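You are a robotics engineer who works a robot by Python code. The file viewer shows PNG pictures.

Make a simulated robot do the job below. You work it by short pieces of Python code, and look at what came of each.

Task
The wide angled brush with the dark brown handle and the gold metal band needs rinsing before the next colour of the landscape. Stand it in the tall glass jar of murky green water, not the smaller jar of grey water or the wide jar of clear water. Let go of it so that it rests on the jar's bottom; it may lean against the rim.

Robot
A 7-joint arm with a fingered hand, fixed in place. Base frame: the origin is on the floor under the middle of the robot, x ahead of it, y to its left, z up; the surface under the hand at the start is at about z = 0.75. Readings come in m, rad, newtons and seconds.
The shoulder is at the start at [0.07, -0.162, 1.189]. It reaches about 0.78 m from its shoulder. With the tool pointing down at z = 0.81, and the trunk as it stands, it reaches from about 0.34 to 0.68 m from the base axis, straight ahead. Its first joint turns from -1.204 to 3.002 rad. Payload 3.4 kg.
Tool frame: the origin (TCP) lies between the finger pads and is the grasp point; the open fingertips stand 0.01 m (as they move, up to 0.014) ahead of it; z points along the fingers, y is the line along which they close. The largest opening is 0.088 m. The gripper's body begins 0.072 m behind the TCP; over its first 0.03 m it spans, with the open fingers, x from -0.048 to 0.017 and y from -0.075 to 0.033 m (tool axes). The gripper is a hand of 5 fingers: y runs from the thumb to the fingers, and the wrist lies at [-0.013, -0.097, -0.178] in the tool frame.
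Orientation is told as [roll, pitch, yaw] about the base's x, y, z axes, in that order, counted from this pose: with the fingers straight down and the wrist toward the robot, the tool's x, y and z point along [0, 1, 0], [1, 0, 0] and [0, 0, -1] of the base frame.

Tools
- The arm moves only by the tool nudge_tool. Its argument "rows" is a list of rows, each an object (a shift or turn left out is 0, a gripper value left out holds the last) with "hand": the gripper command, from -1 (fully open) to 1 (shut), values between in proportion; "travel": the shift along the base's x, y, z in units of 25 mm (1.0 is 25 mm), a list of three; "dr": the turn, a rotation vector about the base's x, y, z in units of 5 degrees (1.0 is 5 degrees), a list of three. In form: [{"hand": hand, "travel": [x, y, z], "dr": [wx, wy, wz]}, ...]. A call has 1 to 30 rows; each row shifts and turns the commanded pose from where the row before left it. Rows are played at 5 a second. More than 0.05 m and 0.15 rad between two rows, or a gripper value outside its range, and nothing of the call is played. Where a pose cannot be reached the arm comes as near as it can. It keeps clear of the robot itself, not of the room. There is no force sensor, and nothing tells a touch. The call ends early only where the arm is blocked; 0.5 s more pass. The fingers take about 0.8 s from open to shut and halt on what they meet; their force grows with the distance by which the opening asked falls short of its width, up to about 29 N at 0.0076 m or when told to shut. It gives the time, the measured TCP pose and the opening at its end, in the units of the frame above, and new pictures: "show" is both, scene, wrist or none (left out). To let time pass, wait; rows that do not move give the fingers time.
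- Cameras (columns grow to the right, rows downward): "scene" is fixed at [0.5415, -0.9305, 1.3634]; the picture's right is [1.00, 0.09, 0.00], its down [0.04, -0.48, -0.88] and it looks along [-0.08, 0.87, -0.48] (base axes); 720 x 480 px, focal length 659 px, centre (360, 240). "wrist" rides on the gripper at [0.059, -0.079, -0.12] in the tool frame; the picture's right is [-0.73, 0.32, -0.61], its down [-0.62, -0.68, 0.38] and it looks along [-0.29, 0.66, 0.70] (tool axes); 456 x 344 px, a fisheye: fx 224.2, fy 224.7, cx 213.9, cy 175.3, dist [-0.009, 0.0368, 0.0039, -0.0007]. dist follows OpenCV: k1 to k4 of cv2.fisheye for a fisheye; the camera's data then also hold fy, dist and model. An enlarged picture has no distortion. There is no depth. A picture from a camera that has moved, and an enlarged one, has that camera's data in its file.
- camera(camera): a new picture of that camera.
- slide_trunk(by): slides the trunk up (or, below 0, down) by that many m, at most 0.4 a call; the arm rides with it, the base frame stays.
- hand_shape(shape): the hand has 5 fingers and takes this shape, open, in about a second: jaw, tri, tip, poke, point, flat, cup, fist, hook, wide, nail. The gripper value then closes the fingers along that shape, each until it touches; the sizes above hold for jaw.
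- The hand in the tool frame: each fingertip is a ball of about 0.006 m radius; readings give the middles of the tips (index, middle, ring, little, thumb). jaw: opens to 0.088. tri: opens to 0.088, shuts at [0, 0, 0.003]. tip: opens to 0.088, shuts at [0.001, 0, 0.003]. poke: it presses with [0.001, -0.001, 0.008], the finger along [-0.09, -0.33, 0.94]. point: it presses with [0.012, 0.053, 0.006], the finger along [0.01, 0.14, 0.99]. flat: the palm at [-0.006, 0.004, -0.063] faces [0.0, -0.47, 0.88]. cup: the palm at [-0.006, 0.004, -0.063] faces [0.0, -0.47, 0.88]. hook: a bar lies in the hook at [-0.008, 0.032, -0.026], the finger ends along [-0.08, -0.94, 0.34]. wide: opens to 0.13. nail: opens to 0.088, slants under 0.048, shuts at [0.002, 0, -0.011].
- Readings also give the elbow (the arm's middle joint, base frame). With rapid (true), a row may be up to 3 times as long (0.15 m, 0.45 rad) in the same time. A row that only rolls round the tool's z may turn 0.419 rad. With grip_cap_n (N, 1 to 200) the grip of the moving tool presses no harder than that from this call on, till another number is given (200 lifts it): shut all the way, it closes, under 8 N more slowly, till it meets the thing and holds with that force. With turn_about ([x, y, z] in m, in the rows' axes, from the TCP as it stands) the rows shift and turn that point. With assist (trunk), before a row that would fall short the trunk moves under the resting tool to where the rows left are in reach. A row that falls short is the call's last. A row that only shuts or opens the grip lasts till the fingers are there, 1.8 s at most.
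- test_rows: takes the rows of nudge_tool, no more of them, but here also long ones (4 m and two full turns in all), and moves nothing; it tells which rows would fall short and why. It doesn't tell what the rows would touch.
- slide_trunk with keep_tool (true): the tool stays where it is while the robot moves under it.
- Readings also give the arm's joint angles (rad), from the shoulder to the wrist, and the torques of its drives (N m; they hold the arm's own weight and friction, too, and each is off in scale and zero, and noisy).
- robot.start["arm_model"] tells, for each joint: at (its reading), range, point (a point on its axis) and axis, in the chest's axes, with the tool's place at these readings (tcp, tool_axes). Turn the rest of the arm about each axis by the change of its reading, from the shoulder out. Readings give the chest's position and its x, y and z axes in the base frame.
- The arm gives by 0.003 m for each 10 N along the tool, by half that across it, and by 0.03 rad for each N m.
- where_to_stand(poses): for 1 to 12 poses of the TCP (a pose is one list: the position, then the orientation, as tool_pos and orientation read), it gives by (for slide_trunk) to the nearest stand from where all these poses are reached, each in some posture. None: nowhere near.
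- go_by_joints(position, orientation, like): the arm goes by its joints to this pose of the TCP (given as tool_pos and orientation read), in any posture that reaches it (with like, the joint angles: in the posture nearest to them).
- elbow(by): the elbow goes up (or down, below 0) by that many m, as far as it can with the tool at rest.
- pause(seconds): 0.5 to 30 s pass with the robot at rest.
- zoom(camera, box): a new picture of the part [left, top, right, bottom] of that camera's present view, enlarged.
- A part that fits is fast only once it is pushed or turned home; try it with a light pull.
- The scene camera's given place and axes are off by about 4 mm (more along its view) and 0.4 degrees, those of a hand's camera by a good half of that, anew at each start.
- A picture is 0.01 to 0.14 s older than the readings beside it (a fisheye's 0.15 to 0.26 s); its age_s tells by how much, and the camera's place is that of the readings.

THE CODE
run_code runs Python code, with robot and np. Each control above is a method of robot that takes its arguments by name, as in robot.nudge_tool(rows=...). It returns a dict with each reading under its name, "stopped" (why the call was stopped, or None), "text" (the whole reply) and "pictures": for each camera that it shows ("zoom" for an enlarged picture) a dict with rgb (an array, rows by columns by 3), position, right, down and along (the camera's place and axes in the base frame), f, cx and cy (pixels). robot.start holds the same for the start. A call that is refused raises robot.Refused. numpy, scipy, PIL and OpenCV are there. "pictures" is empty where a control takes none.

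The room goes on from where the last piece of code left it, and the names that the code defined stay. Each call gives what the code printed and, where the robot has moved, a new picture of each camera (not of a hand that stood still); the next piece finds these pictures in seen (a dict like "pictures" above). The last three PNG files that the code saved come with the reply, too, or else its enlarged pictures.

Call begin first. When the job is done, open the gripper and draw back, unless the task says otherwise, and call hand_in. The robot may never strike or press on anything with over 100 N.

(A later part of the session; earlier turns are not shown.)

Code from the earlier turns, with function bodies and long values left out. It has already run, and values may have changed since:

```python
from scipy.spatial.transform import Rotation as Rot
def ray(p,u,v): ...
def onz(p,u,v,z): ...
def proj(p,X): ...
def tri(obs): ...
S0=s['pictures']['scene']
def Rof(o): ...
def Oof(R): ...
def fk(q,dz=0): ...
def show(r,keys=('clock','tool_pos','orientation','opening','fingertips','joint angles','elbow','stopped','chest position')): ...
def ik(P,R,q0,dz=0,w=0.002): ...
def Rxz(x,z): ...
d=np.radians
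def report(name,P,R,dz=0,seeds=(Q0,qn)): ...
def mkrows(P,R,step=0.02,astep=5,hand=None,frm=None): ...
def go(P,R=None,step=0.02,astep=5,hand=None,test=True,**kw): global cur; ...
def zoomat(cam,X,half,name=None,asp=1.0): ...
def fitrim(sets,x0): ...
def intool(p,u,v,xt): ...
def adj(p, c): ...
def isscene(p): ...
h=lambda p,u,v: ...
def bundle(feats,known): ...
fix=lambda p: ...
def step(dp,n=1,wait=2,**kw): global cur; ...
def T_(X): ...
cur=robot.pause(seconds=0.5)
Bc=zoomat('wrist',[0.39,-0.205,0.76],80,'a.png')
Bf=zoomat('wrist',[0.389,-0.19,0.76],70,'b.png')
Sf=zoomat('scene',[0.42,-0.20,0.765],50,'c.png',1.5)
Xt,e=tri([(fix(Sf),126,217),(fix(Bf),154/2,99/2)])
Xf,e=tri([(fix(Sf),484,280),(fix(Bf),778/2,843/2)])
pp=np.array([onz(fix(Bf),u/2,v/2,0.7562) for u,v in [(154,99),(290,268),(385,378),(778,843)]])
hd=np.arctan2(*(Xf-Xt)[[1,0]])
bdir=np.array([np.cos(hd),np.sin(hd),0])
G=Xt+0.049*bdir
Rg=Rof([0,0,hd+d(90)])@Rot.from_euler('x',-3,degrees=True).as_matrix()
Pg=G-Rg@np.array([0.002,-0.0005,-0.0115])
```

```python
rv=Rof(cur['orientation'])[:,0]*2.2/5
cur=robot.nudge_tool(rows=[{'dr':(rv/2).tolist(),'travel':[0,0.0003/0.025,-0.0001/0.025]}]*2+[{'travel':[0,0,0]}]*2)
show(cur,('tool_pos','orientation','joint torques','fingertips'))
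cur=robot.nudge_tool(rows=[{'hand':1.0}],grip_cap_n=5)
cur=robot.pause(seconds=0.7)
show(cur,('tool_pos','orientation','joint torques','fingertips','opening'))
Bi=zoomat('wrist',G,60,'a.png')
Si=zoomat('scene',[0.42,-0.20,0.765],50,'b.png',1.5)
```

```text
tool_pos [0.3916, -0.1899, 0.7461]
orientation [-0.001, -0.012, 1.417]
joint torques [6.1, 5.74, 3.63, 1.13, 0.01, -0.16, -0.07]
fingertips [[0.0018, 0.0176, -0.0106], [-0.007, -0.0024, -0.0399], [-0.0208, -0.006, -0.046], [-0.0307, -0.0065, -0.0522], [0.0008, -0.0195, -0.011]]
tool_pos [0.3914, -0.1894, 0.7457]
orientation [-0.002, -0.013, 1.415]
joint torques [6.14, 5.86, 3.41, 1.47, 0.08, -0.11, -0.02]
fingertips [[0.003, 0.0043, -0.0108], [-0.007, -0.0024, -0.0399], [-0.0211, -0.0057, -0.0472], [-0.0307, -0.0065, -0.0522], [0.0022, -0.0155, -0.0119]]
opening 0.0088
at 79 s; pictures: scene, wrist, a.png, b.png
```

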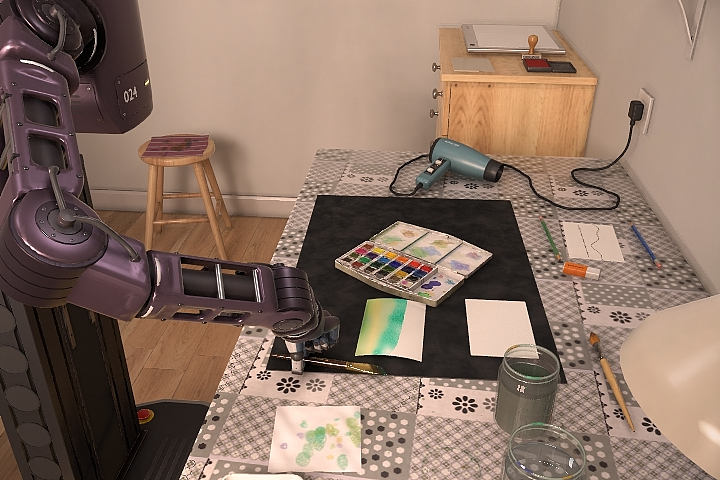

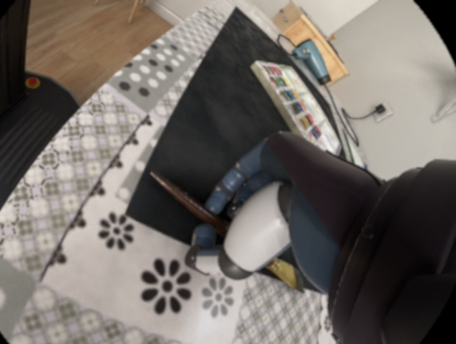

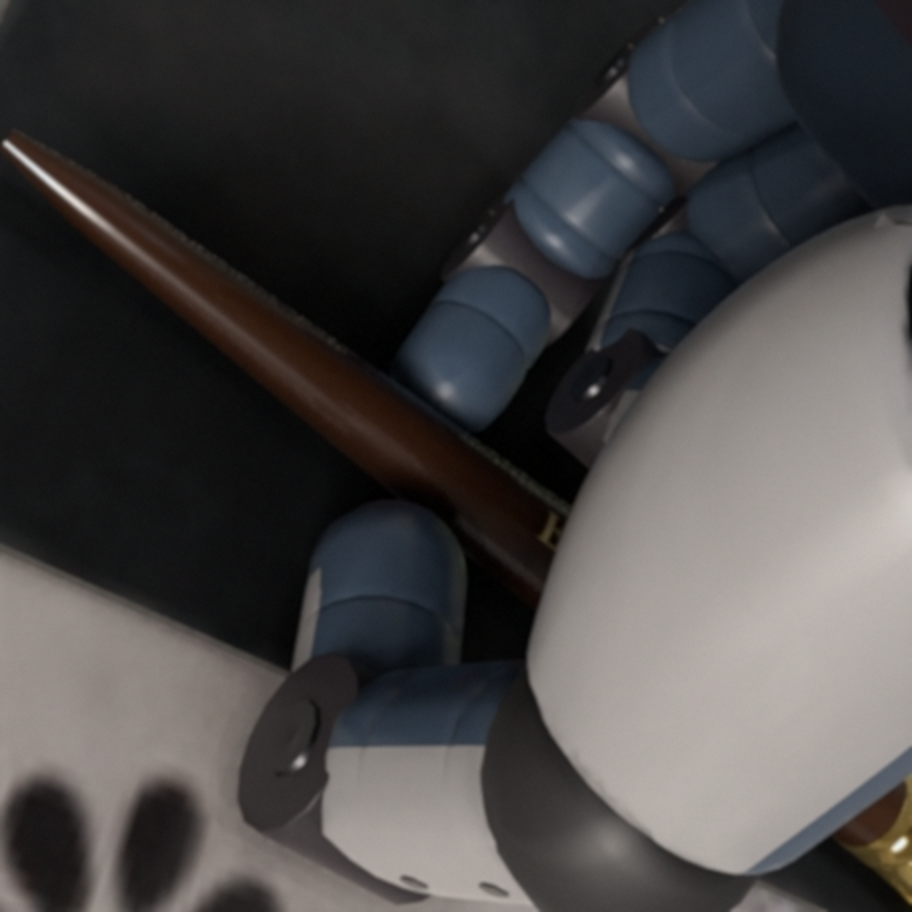

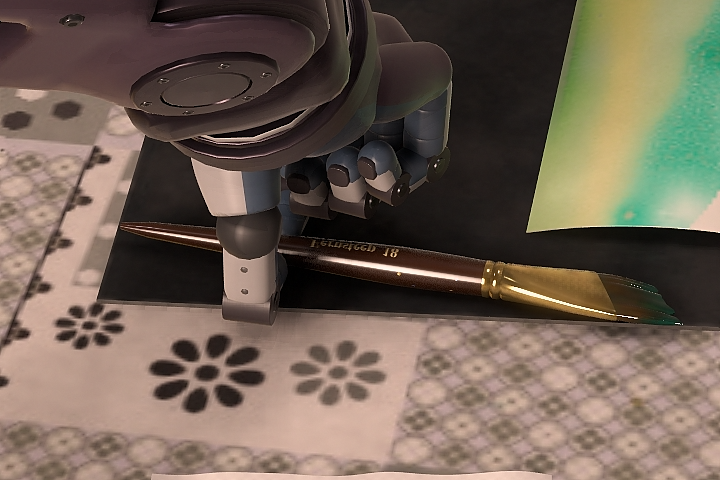

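```python
step([0,0,0.0005],wait=4);print(cur['opening'])
step([0,0,0.0005],wait=4);print(cur['opening'])
Bj=zoomat('wrist',G,60,'a.png')
Sj=zoomat('scene',[0.42,-0.20,0.765],50,'b.png',1.5)
```

```text
[ 0.3924 -0.189   0.7469] [-0.11 -0.63 81.3 ] [6.91, 5.13, 3.84, 1.81, 0.22, -0.07, 0.04] [[0.003, 0.0043, -0.0108], [-0.0074, -0.0026, -0.0483], [0.0016, -0.0133, -0.0115]] None
0.0026
[ 0.3924 -0.1889  0.7469] [-0.11 -0.63 81.3 ] [6.9, 5.39, 4.05, 1.85, 0.2, -0.07, 0.01] [[0.003, 0.0043, -0.0108], [-0.0065, -0.0015, -0.0482], [0.0016, -0.0133, -0.0115]] None
0.0026
at 81 s; pictures: scene, wrist, a.png, b.png
```

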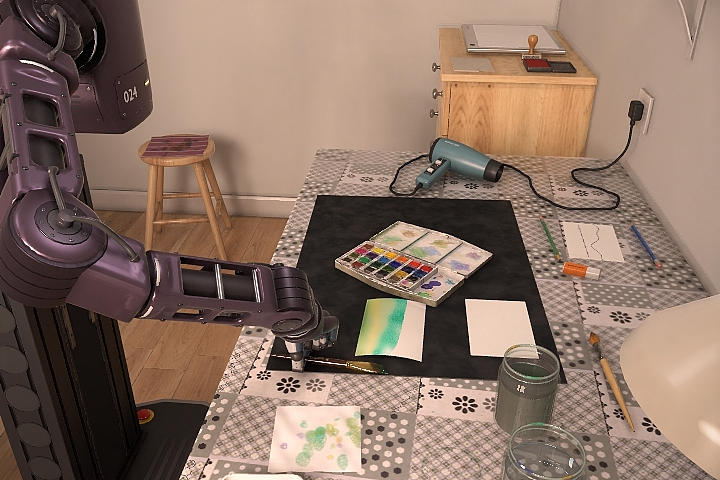

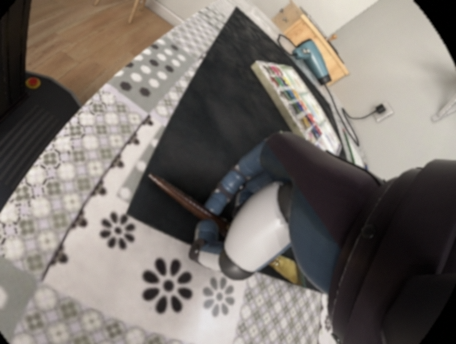

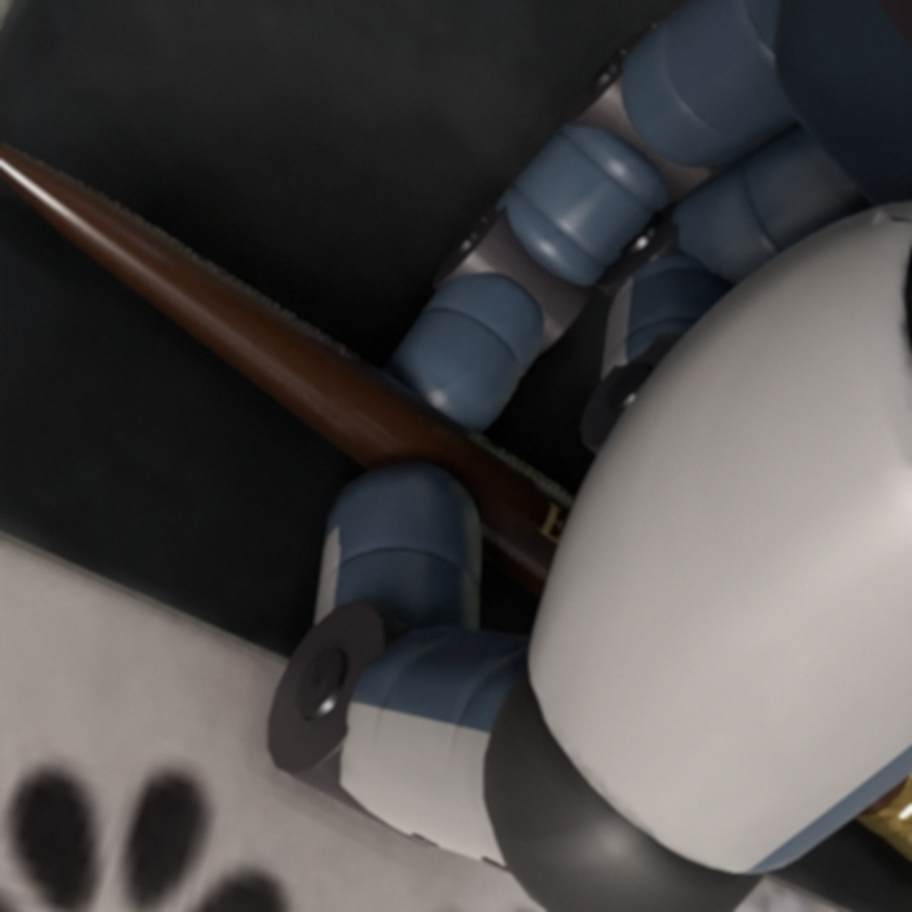

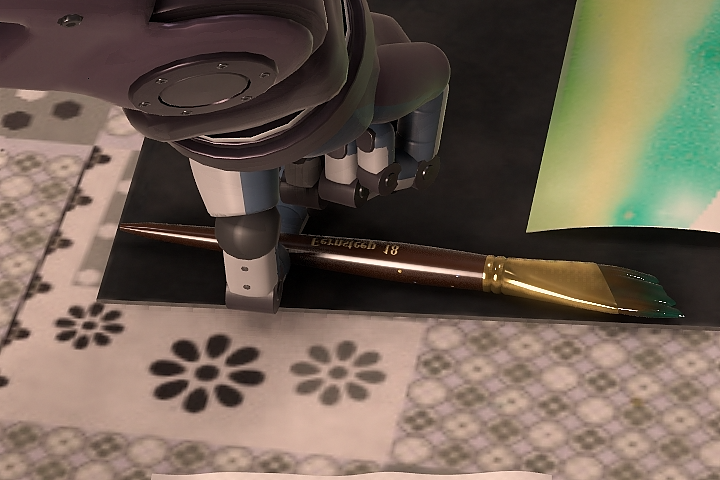

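```python
step([0,0,0.008],1,wait=4);print(cur['opening'])
Bk=zoomat('wrist',G+[0.02,0,0.008],90,'a.png')
Sk=zoomat('scene',[0.42,-0.20,0.765],50,'b.png',1.5)
```

```text
[ 0.3923 -0.1893  0.7536] [-0.11 -0.63 81.3 ] [7.4, 4.97, 4.69, 2.16, 0.3, -0.15, 0.03] [[0.0026, 0.003, -0.0107], [-0.0065, -0.0015, -0.0482], [0.0014, -0.0135, -0.011]] None
0.0024
at 82 s; pictures: scene, wrist, a.png, b.png
```

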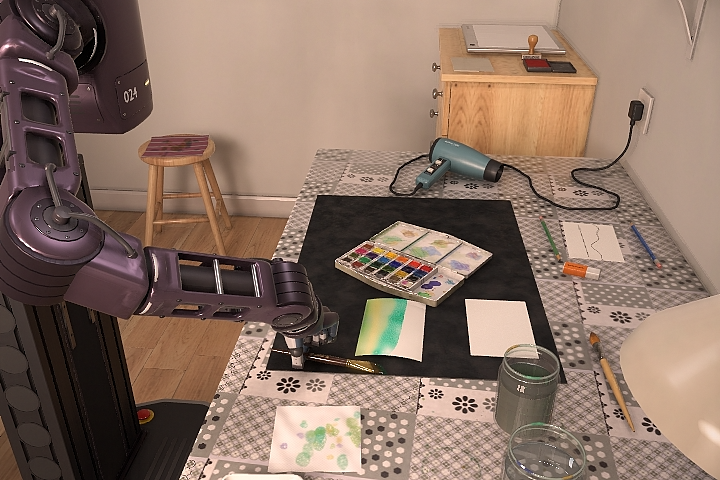

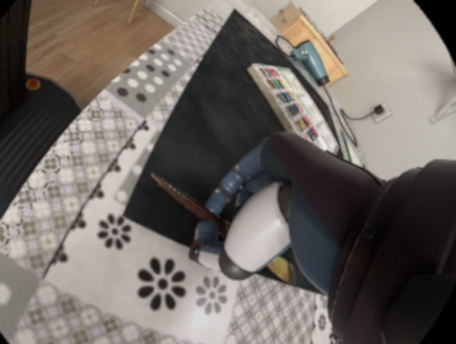

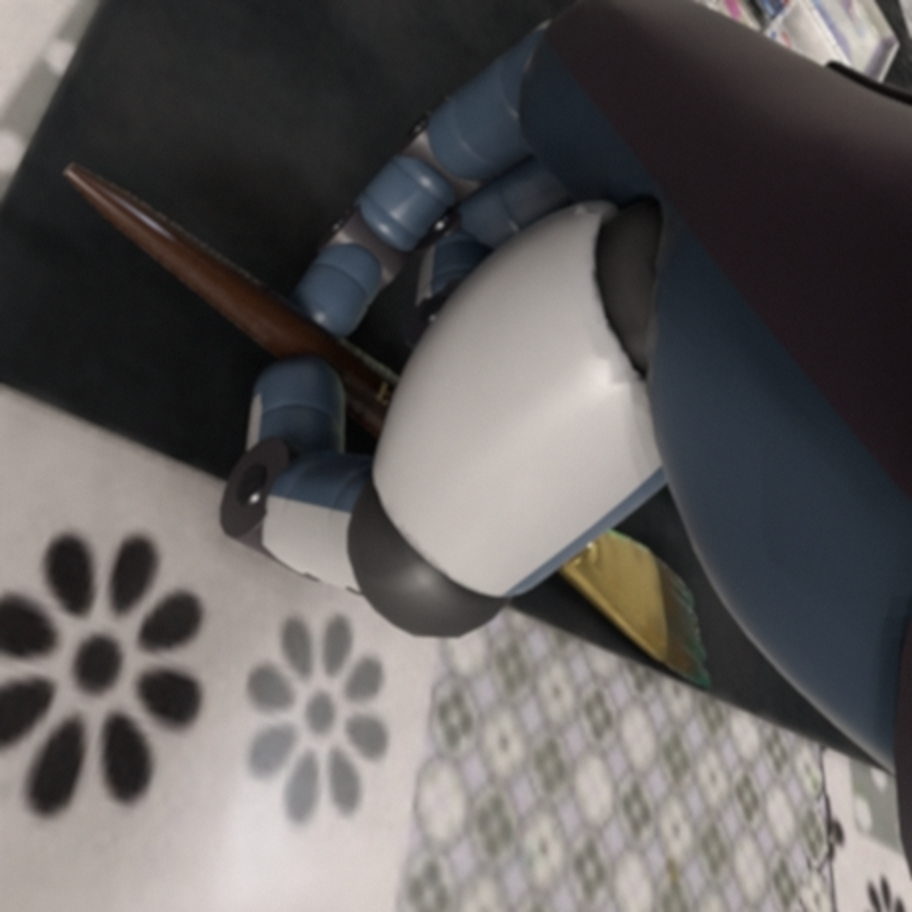

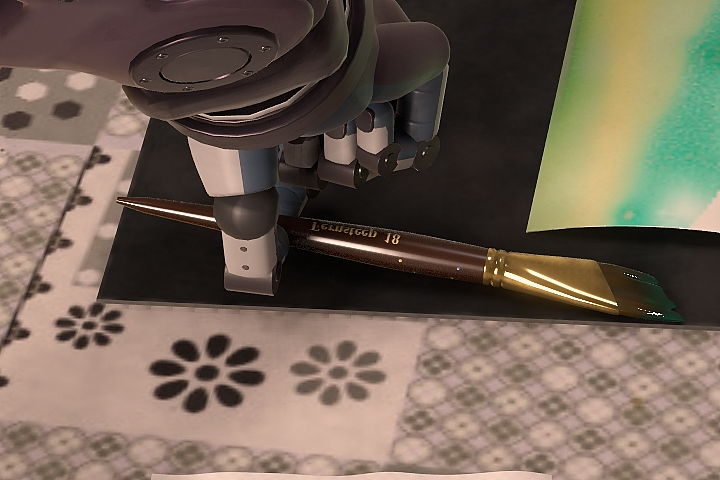

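```python
Xt,e=tri([(fix(Sk),118,200),(fix(Bk),70/2,171/2)]);print('tail',Xt,e,T_(Xt))
Xp,e=tri([(fix(Sk),682,322),(fix(Bk),708/2,685/2)]);print('tip',Xp,e,T_(Xp))
Rr=Rof(cur['orientation']);pin=np.array(cur['tool_pos'])+Rr@np.array([0.002,-0.005,-0.011])
L=0.121;bd=np.array([np.cos(d(-7)),np.sin(d(-7)),0])
th0=np.arcsin((pin[2]-0.753)/L);print(np.degrees(th0))
def arc(t0,t1,n):
    ts=np.linspace(t0,t1,n+1)
    P=[-L*np.cos(t)*bd+[0,0,L*np.sin(t)] for t in ts]
    return [{'travel':((P[i+1]-P[i])/0.025).tolist()} for i in range(n)]+[{'travel':[0,0,0]}]*3
cur=robot.nudge_tool(rows=arc(th0,d(18),5));show(cur,('tool_pos','opening','fingertips'))
Bl=zoomat('wrist',np.array(cur['tool_pos'])+[0.02,0,0],90,'a.png')
Sl=zoomat('scene',[0.42,-0.20,0.775],50,'b.png',1.5)
```

```text
tail [ 0.3405 -0.1881  0.7686] [0.0008457363422313004, 0.0008457363422313603] [ 0.0513 -0.0064 -0.0152]
tip [ 0.5106 -0.2075  0.7508] [0.0007484507597598704, 0.0007484507597597342] [-0.1196 -0.0001  0.003 ]
5.472874652030091
tool_pos [0.3976, -0.1914, 0.7811]
opening 0.0024
fingertips [[0.0026, 0.003, -0.0107], [-0.0065, -0.0015, -0.0482], [-0.0214, -0.004, -0.0529], [-0.0311, -0.0048, -0.0585], [0.0014, -0.0135, -0.011]]
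at 84 s; pictures: scene, wrist, a.png, b.png
```

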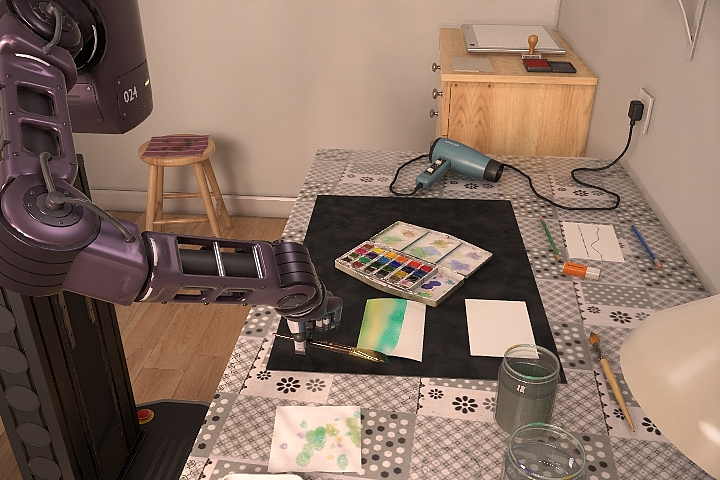

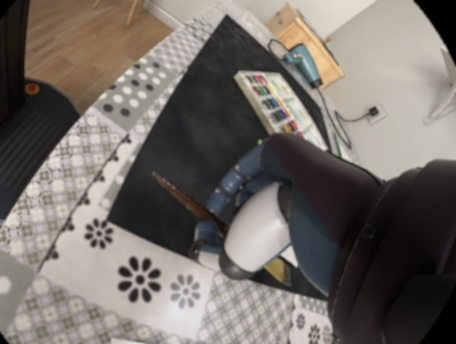

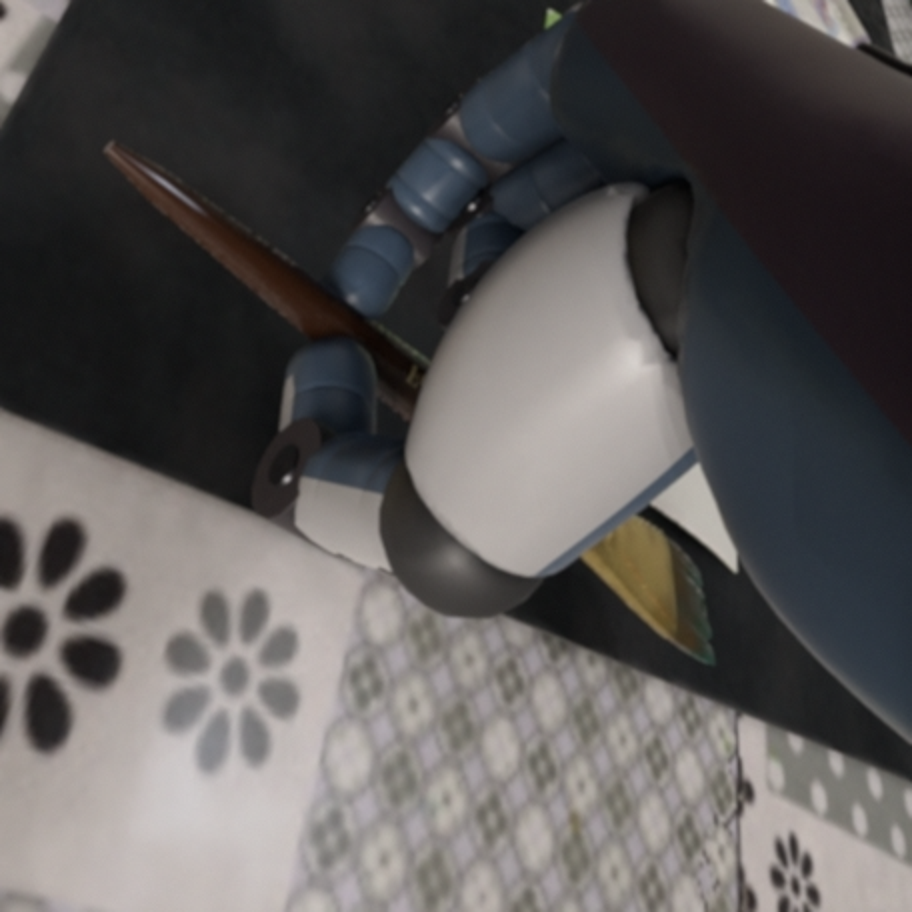

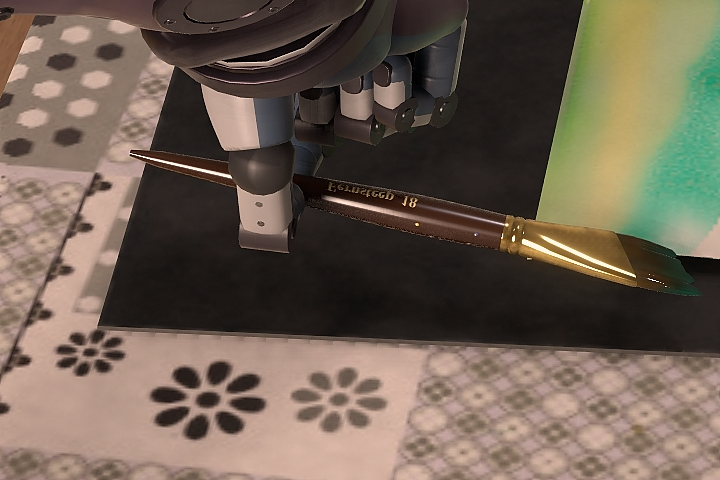

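```python
Xt,e=tri([(fix(Sl),131,152),(fix(Bl),109/2,149/2)]);print('tail',Xt,e,T_(Xt))
Xp,e=tri([(fix(Sl),699,294),(fix(Bl),714/2,664/2)]);print('tip',Xp,e,T_(Xp))
cur=robot.pause(seconds=4);show(cur,('tool_pos','opening','fingertips'))
Bm=zoomat('wrist',np.array(cur['tool_pos'])+[0.02,0,0],90,'a.png')
Sm=zoomat('scene',[0.42,-0.20,0.775],50,'b.png',1.5)
```

```text
tail [ 0.3458 -0.1902  0.7974] [0.0002572960431002948, 0.0002572960431002878] [ 0.0514 -0.0065 -0.0164]
tip [ 0.5145 -0.2086  0.7711] [0.000370619034535699, 0.00037061903453572344] [-0.1182  0.0006  0.01  ]
tool_pos [0.3976, -0.1914, 0.781]
opening 0.0009
fingertips [[0.0029, 0.0029, -0.0102], [-0.0065, -0.0015, -0.0482], [-0.0214, -0.004, -0.0529], [-0.0311, -0.0048, -0.0585], [0.0016, -0.0129, -0.012]]
at 88 s; pictures: scene, wrist, a.png, b.png
```

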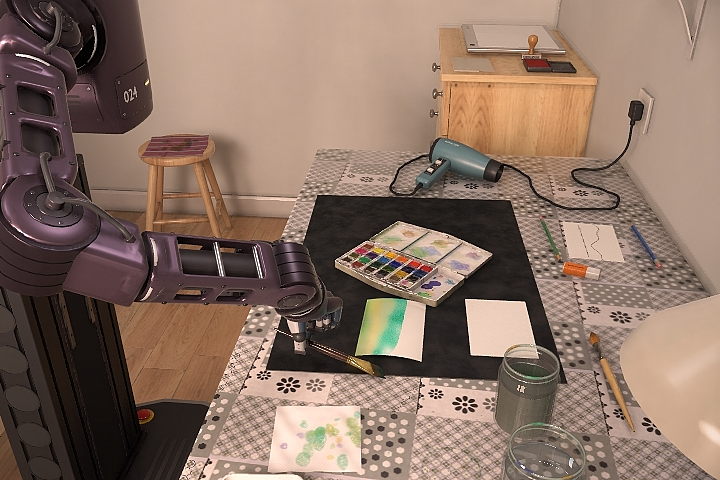

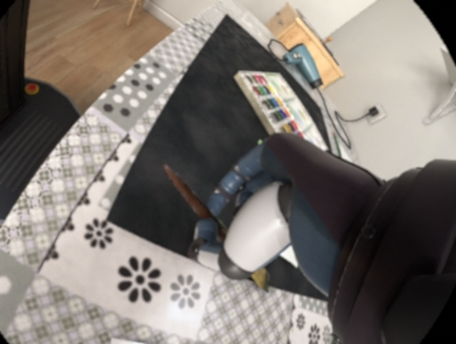

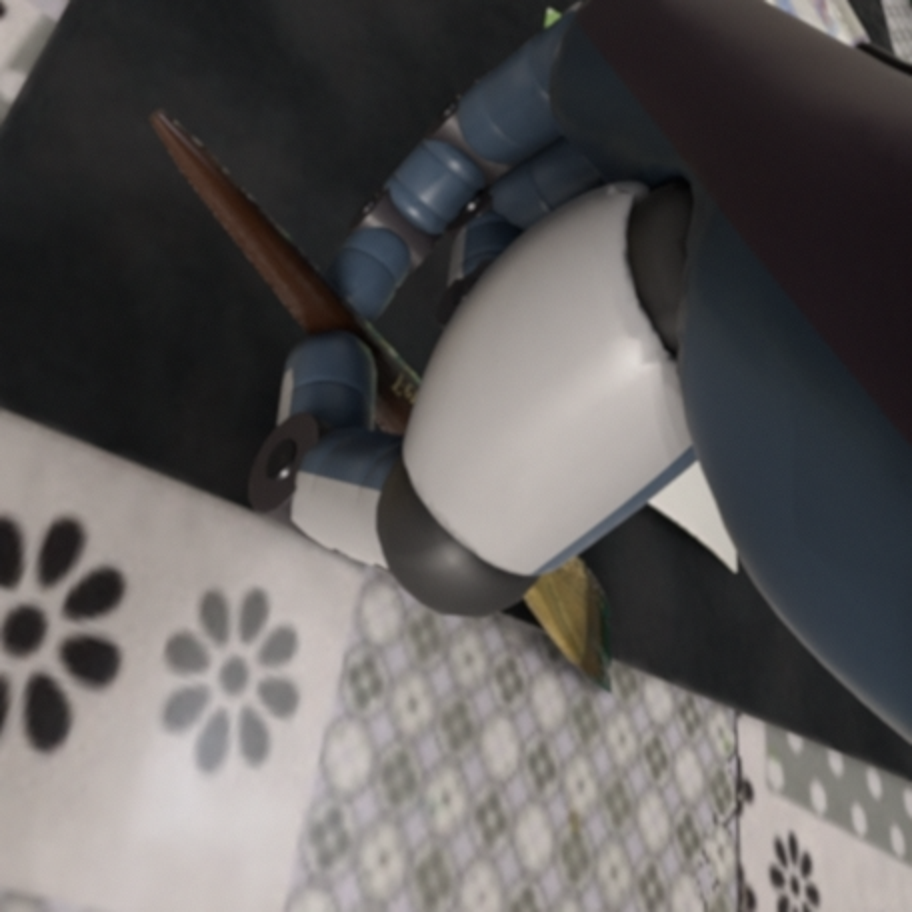

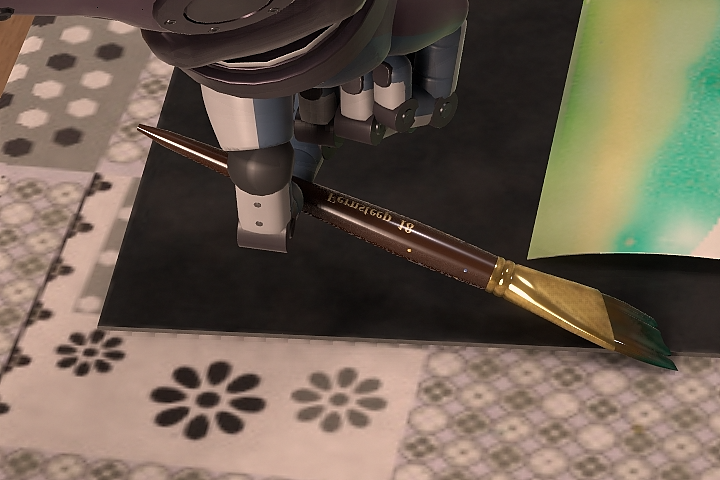

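```python
Xt,e=tri([(fix(Sm),138,127),(fix(Bm),156/2,116/2)]);print('tail',Xt,e,T_(Xt))
Xp,e=tri([(fix(Sm),677,370),(fix(Bm),609/2,690/2)]);print('tip',Xp,e,T_(Xp))
def plane(p,a,b):
    o,d1=ray(p,*a);_,d2=ray(p,*b);n=np.cross(d1,d2);n/=np.linalg.norm(n);return n,n@o
def line3(pl1,pl2):
    dd=np.cross(pl1[0],pl2[0]);dd/=np.linalg.norm(dd)
    P=np.linalg.solve(np.array([pl1[0],pl2[0],dd]),[pl1[1],pl2[1],dd@np.array(cur['tool_pos'])]);return P,dd
def intoolline(P,dd,x=0.002):
    p=T_(P);v=Rof(cur['orientation']).T@dd
    if v[0]>0:v=-v
    return p+v*(x-p[0])/v[0],v
print('now',intoolline(*line3(plane(fix(Sm),(138,127),(497,274)),plane(fix(Bm),(78,58),(325/2,310/2)))))
print('before',intoolline(*line3(plane(fix(Sl),(131,152),(503,232)),plane(fix(Bl),(109/2,149/2),(322/2,312/2)))))
Bn=zoomat('wrist',np.array(cur['tool_pos'])+[0.0,0,0.011],30,'a.png')
Sn=zoomat('scene',np.array(cur['tool_pos'])+[0.0,0,0.011],14,'b.png',1.5)
```

```text
tail [ 0.3479 -0.1871  0.8045] [1.73131632865135e-05, 1.7313163286482983e-05] [ 0.0497 -0.003  -0.0237]
tip [ 0.5088 -0.2152  0.7479] [0.00042963358299431267, 0.0004296335829941973] [-0.1135 -0.0071  0.0332]
now (array([ 0.002 , -0.0013, -0.0069]), array([-0.9416,  0.0376,  0.3347]))
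before (array([ 0.002 , -0.0018, -0.009 ]), array([-0.9782,  0.1136,  0.1736]))
at 88 s; pictures: a.png, b.png
```

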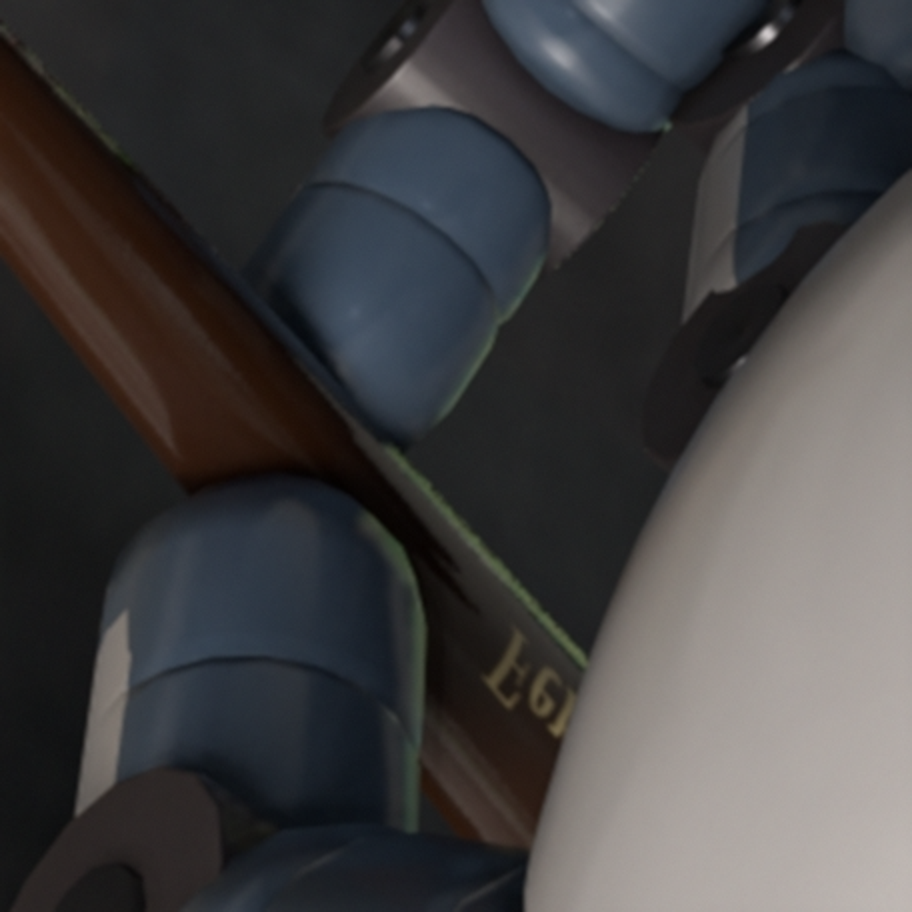

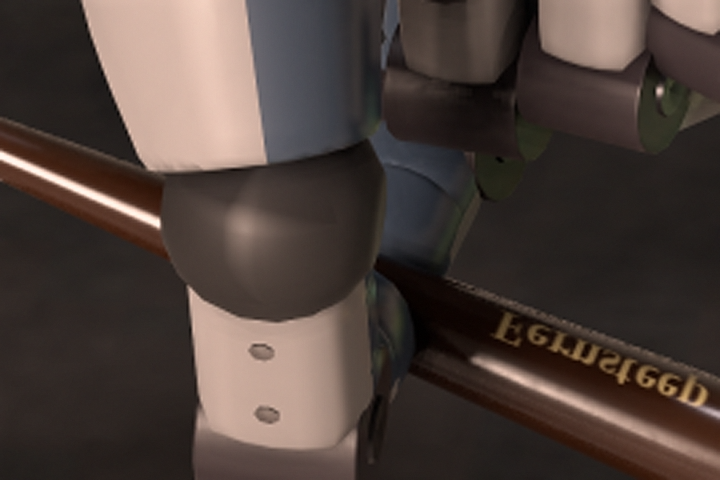

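```python
print('mat left edge',[onz(fix(Bc),u/2,v/2,0.751) for u,v in [(225,233),(465,3)]])
Wn=fix(seen['wrist'])
print('table edge',[onz(fix(S0),u,v,0.748) for u,v in [(182,479),(230,360),(262,283)]])
dz=0.7497-cur['tool_pos'][2]
rows=[{'travel':[-0.0075/6/0.025,0.001/6/0.025,dz/6/0.025]} for _ in range(6)]
rows+=[{'travel':[-0.003/0.025,0.0008/0.025,0]}]*2+[{'travel':[-0.006/0.025,0.0014/0.025,0]}]*9+[{'travel':[-0.003/0.025,0.0008/0.025,0]}]*2+[{'travel':[0,0,0]}]*2
print(robot.test_rows(rows=rows)['text'])
cur=robot.nudge_tool(rows=rows);show(cur)
Bo=zoomat('wrist',np.array(cur['tool_pos'])+[0.02,0,0],90,'a.png')
So=zoomat('scene',[0.37,-0.19,0.76],50,'b.png',1.5)
```

```text
mat left edge [array([ 0.3377, -0.212 ,  0.751 ]), array([ 0.3361, -0.1379,  0.751 ])]
table edge [array([ 0.2815, -0.4098,  0.748 ]), array([ 0.2807, -0.1932,  0.748 ]), array([0.2816, 0.0145, 0.748 ])]
every row is in reach
fingertips at the last pose, as now bent (base frame): [[0.321, -0.17, 0.759], [0.33, -0.177, 0.797], [0.344, -0.181, 0.803], [0.353, -0.184, 0.807], [0.32, -0.186, 0.761]]
clock 92.2
tool_pos [0.323, -0.1722, 0.7486]
orientation [-0.002, -0.012, 1.416]
opening 0.0008
fingertips [[0.0031, 0.0019, -0.0116], [-0.0065, -0.0015, -0.0482], [-0.0214, -0.004, -0.0529], [-0.0311, -0.0048, -0.0585], [0.0018, -0.0133, -0.0106]]
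joint angles [0.618, 1.138, -1.386, 1.908, -1.623, 0.569, 2.203]
elbow [0.1643, -0.4298, 1.0648]
stopped None
chest position [0.0009, -0.0029, 1.1879]
at 92 s; pictures: scene, wrist, a.png, b.png
```

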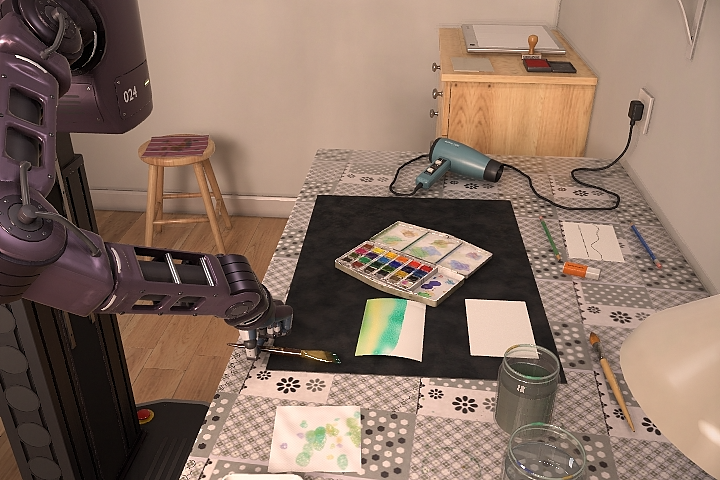

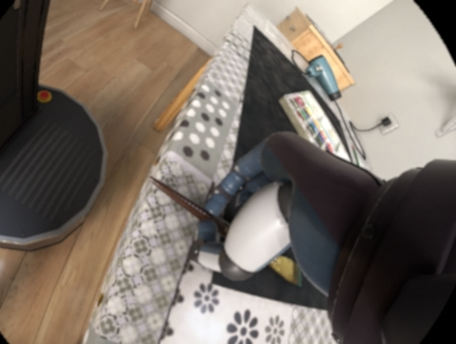

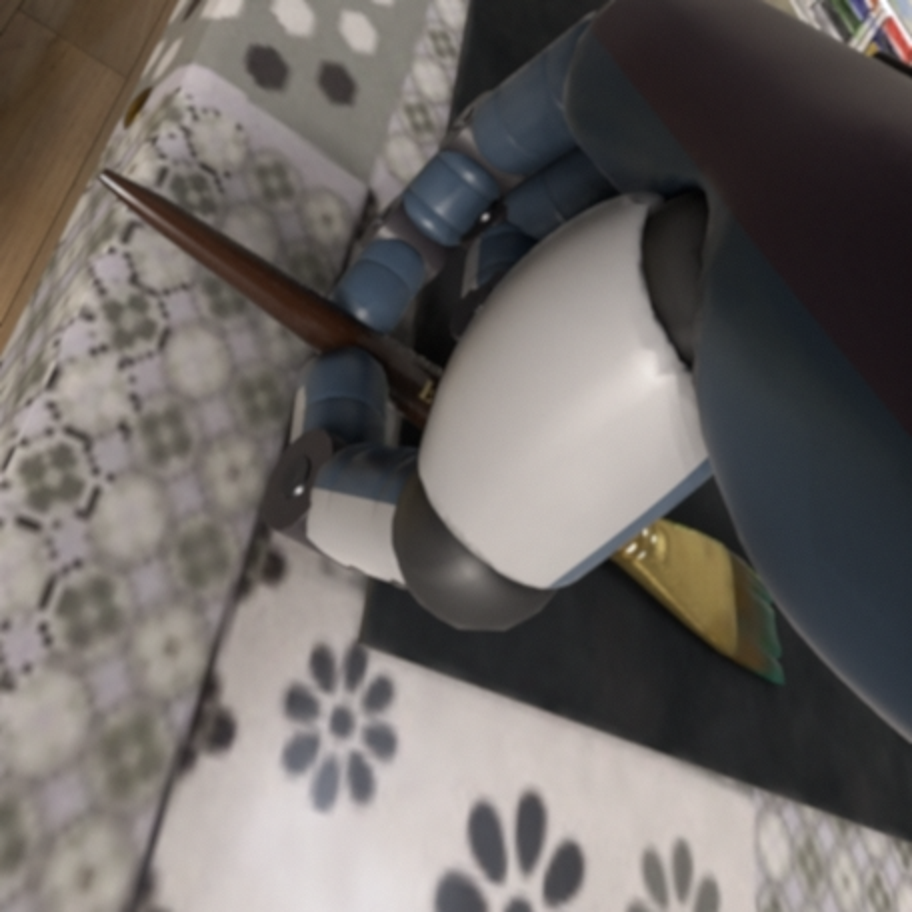

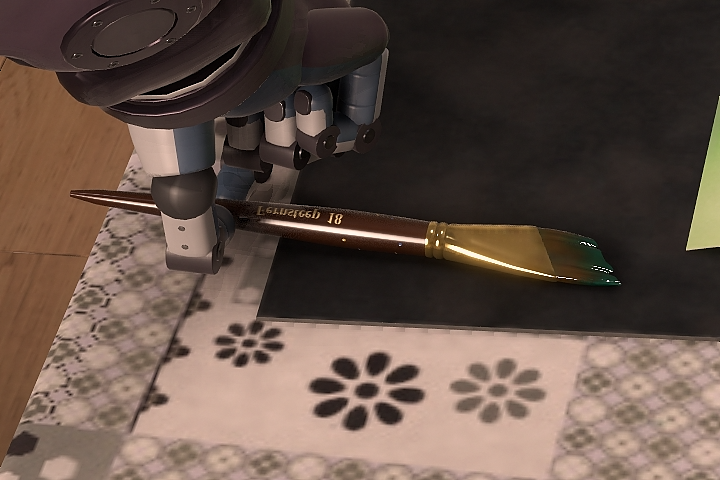

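```python
step([0,0,-0.001])
cur=robot.nudge_tool(rows=[{'hand':0.85},{'hand':0.7},{'hand':0.55},{'hand':0.45},{'hand':0.45},{'hand':0.45}]);show(cur,('opening','fingertips'))
step([0,0,0.05],6,wait=0)
cur=robot.hand_shape(shape='tri')
cur=robot.nudge_tool(rows=[{'hand':0.5}]*3,grip_cap_n=10)
cur=robot.pause(seconds=0.5);show(cur,('tool_pos','opening','fingertips'))
Bp=zoomat('wrist',[0.33,-0.175,0.757],90,'a.png')
Sp=zoomat('scene',[0.36,-0.19,0.77],50,'b.png',1.5)
```

```text
[ 0.3232 -0.1722  0.7482] [-0.11 -0.63 81.19] [5.6, 5.46, 4.1, 2.65, 0.22, -0.29, 0.06] [[0.0031, 0.0019, -0.0116], [-0.0065, -0.0015, -0.0482], [0.0018, -0.0133, -0.0106]] None
opening 0.0232
fingertips [[0.0017, 0.0184, -0.0105], [-0.0066, -0.0032, -0.0393], [-0.0212, -0.0053, -0.0456], [-0.0304, -0.0072, -0.0523], [0.0023, -0.0178, -0.0114]]
[ 0.3228 -0.1737  0.7974] [-0.11 -0.63 81.19] [6.16, 6.17, 4.38, 2.62, 0.28, -0.25, -0.01] [[0.0017, 0.0184, -0.0105], [-0.0066, -0.0032, -0.0393], [0.0023, -0.0178, -0.0114]] None
tool_pos [0.3229, -0.1736, 0.7973]
opening 0.0215
fingertips [[0.0071, 0.0176, 0.0033], [-0.008, 0.0174, 0.003], [-0.0212, -0.0053, -0.0456], [-0.0307, -0.0071, -0.0524], [-0.0001, -0.0176, 0.0019]]
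at 100 s; pictures: scene, wrist, a.png, b.png
```

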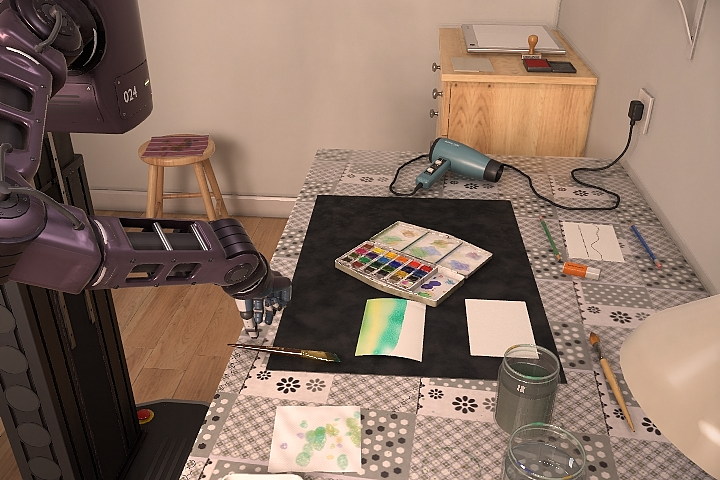

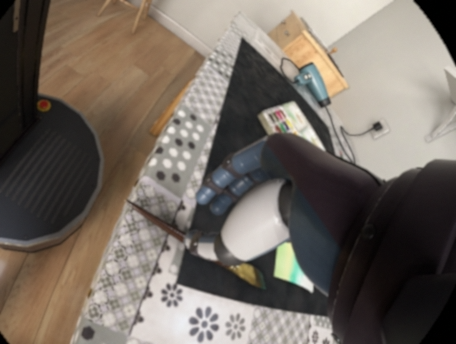

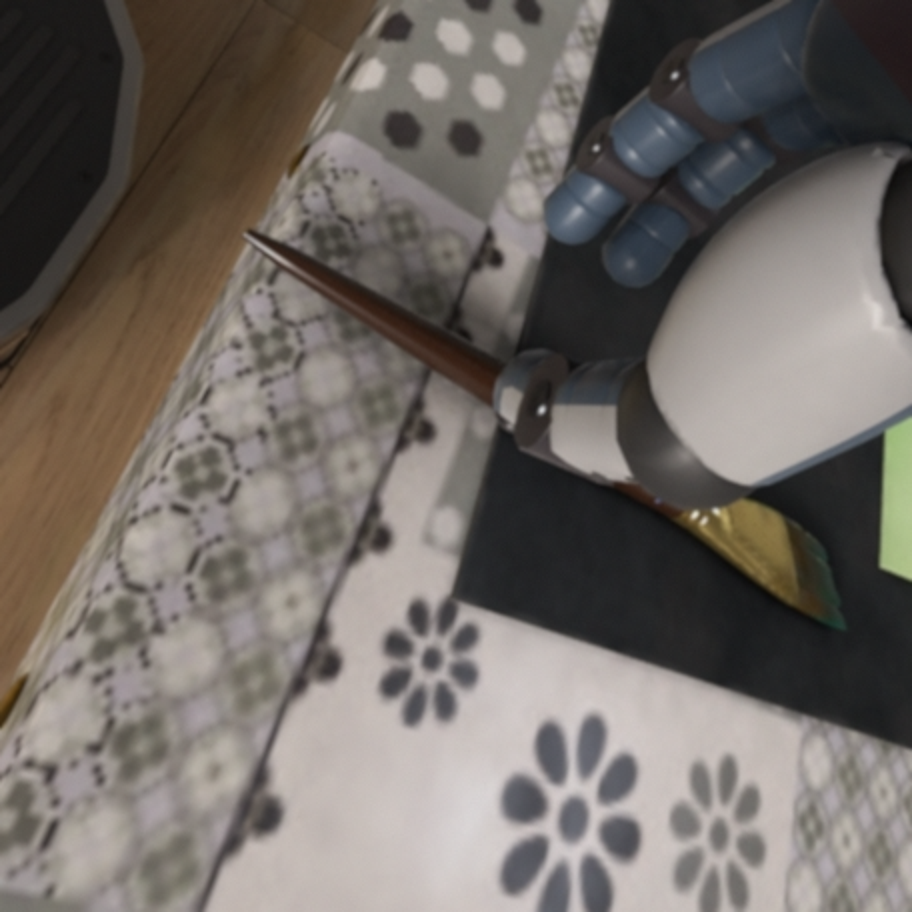

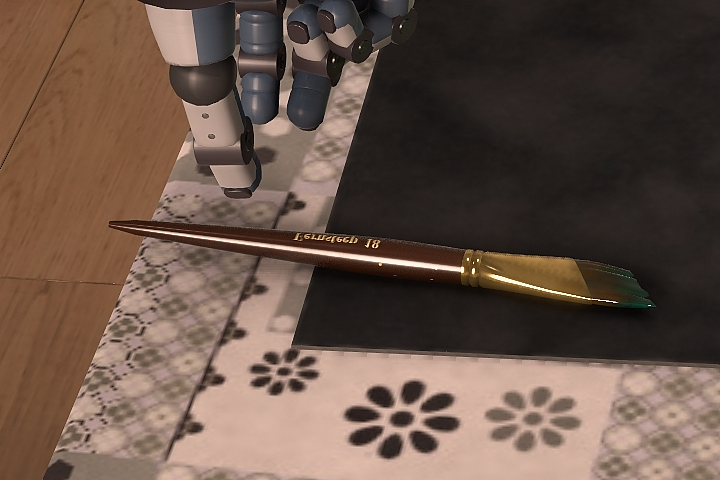

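```python
Xt,e=tri([(fix(Sp),109,224),(fix(Bp),246/2,234/2)]);print('tail',Xt,e)
Xp,e=tri([(fix(Sp),655,307),(fix(Bp),845/2,629/2)]);print('tip',Xp,e)
pp=np.array([onz(fix(Bp),u/2,v/2,0.757) for u,v in [(246,234),(380,315),(490,381)]]);print(pp)
Xf=onz(fix(Sp),464,267,0.7562);print(Xf)
hd=np.arctan2(*(pp[2]-pp[0])[[1,0]]);print(np.degrees(hd),np.degrees(np.arctan2(*(Xf-Xt)[[1,0]])))
hd=np.arctan2(*(Xf-Xt)[[1,0]])
bdir=np.array([np.cos(hd),np.sin(hd),0])
G=pp[0]+0.042*bdir;print(G)
Rg=Rof([0,0,hd+d(90)])@Rot.from_euler('x',-3,degrees=True).as_matrix()
Pg=G-Rg@np.array([0.0,0,0.0025]);Pg[2]=0.765;print(Pg)
go(Pg,Rg,step=0.008,astep=2.5)
step([0,0,-0.002]);step([0,0,-0.002])
for i in range(6):
    step([0,0,-0.001])
    tq=cur['joint torques']
    if i==0: tq0=np.array(tq)
    elif (np.array(tq)-tq0)[[0,1,2,3]].sum()<-1.5 or tq[5]-tq0[5]<-0.15: print('contact',i);break
Bq=zoomat('wrist',G,60,'a.png')
Sq=zoomat('scene',G,20,'b.png',1.5)
```

```text
tail [ 0.2719 -0.1704  0.7579] [0.00015614097290158092, 0.00015614097290153278]
tip [ 0.443  -0.1909  0.754 ] [0.00024840956778157577, 0.0002484095677816785]
[[ 0.2721 -0.1699  0.757 ]
 [ 0.3015 -0.1725  0.757 ]
 [ 0.3284 -0.1748  0.757 ]]
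[ 0.3837 -0.1796  0.7562]
-5.036265525409665 -4.719631438333097
[ 0.314  -0.1733  0.757 ]
[ 0.314  -0.1735  0.765 ]
pos [ 0.3147 -0.1734  0.7651] ori [ 0.1 -3.1 85.2] open 0.0215 q [0.609, 1.175, -1.353, 1.941, -1.497, 0.607, 2.053] elbow [0.1592, -0.4365, 1.0706]
[ 0.3145 -0.1723  0.7637] [-0.06 -3.04 85.2 ] [5.1, 6.5, 4.05, 2.78, 0.29, -0.23, 0.04] [[0.0071, 0.0176, 0.0033], [-0.008, 0.0174, 0.003], [-0.0001, -0.0176, 0.0019]] None
[ 0.3136 -0.1733  0.7612] [-0.06 -3.04 85.2 ] [5.74, 5.45, 3.88, 2.62, 0.21, -0.19, 0.01] [[0.0071, 0.0176, 0.0033], [-0.008, 0.0174, 0.003], [-0.0001, -0.0176, 0.0019]] None
[ 0.3136 -0.1732  0.7611] [-0.06 -3.04 85.2 ] [5.57, 5.93, 3.66, 2.47, 0.19, -0.18, 0.05] [[0.0071, 0.0176, 0.0033], [-0.008, 0.0174, 0.003], [-0.0001, -0.0176, 0.0019]] None
[ 0.3138 -0.173   0.7613] [-0.06 -2.98 85.2 ] [5.13, 6.33, 2.82, 2.04, -0.03, -0.02, 0.05] [[0.0071, 0.0176, 0.0033], [-0.008, 0.0174, 0.003], [0.0, -0.0169, 0.003]] None
[ 0.3138 -0.1732  0.761 ] [ 0.   -2.81 85.2 ] [4.64, 5.52, 2.41, 1.25, -0.28, -0.08, -0.07] [[0.0071, 0.0176, 0.0033], [-0.008, 0.0174, 0.003], [0.0, -0.0169, 0.003]] None
contact 2
at 106 s; pictures: scene, wrist, a.png, b.png
```

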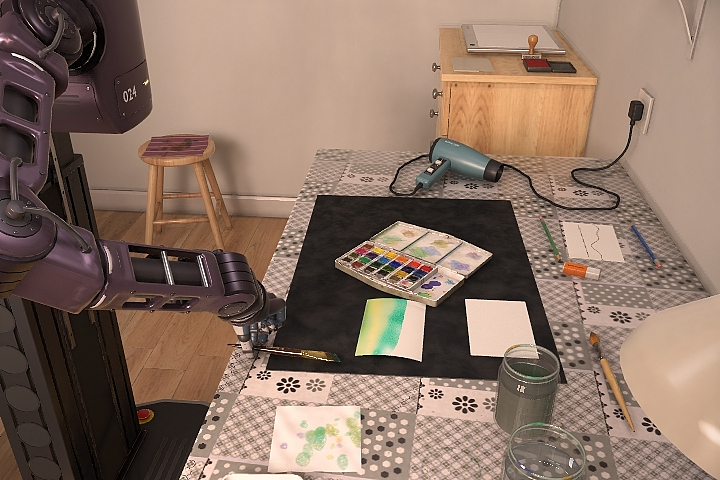

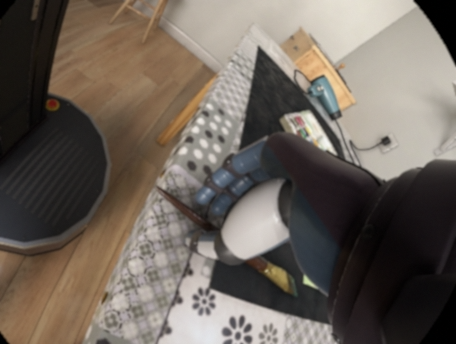

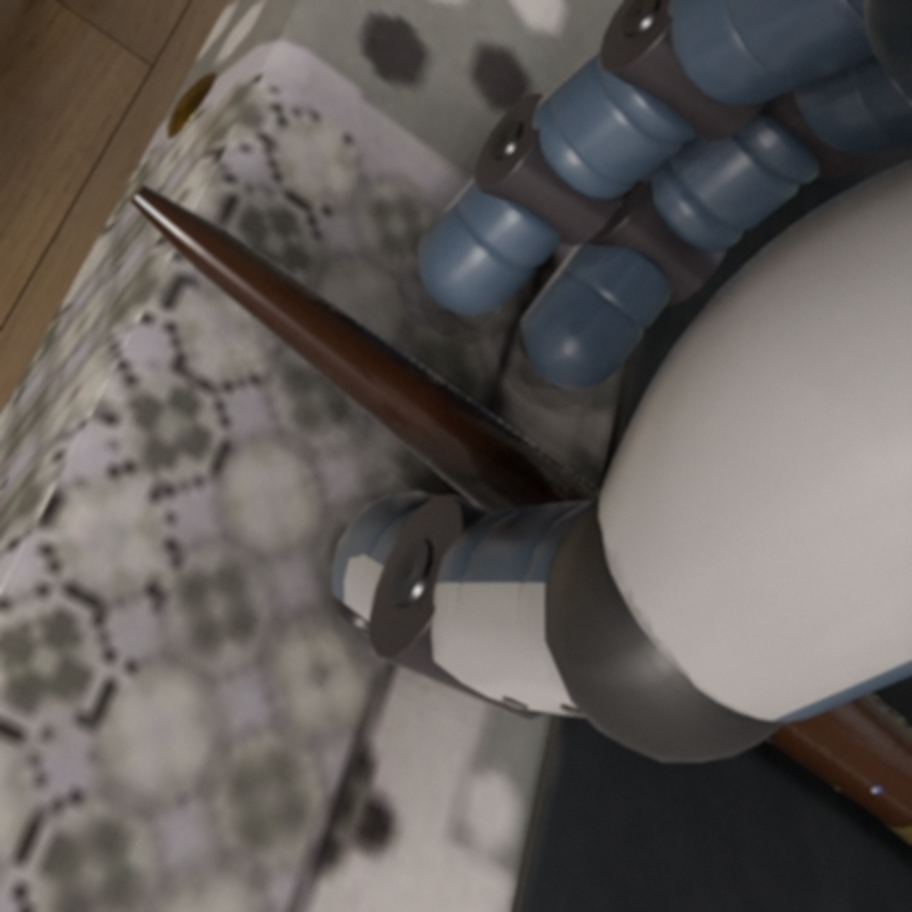

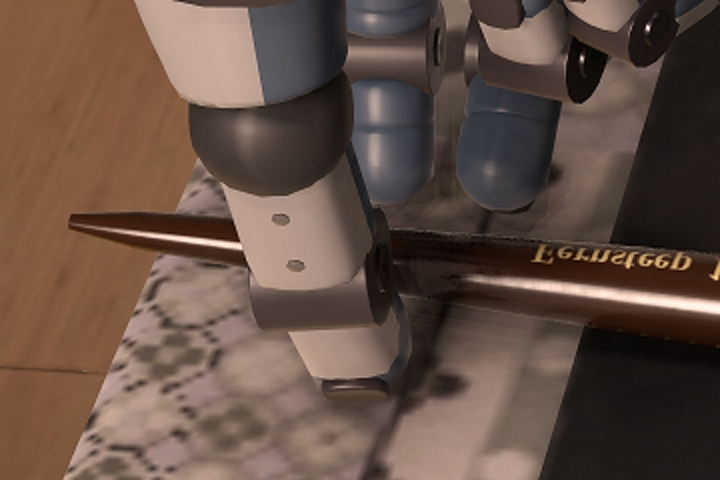

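```python
for n,a,b in [('index',(392,157),(471,265)),('middle',(503,163),(578,333)),('tail',(69,220),(137,195))]:
    X,e=tri([(fix(Sq),*a),(fix(Bq),b[0]/2,b[1]/2)]);print(n,X,e,T_(X))
print([T_(onz(fix(Bq),u/2,v/2,0.7575)) for u,v in [(137,195),(300,322),(430,420)]])
```

```text
index [ 0.3085 -0.155   0.7583] [9.16376734082233e-05, 9.163767340822227e-05] [0.0068 0.0175 0.0036]
middle [ 0.3229 -0.1556  0.7592] [0.0003216861332274735, 0.00032168613322751486] [-0.0076  0.0182  0.0027]
tail [ 0.2726 -0.1721  0.7599] [0.00045101017758455286, 0.0004510101775845404] [ 0.0411 -0.0024  0.001 ]
[array([ 0.0405, -0.0005,  0.0035]), array([ 0.0207, -0.0009,  0.0035]), array([ 0.0039, -0.0009,  0.0035])]
at 106 s; pictures: none, as the robot has not moved
```

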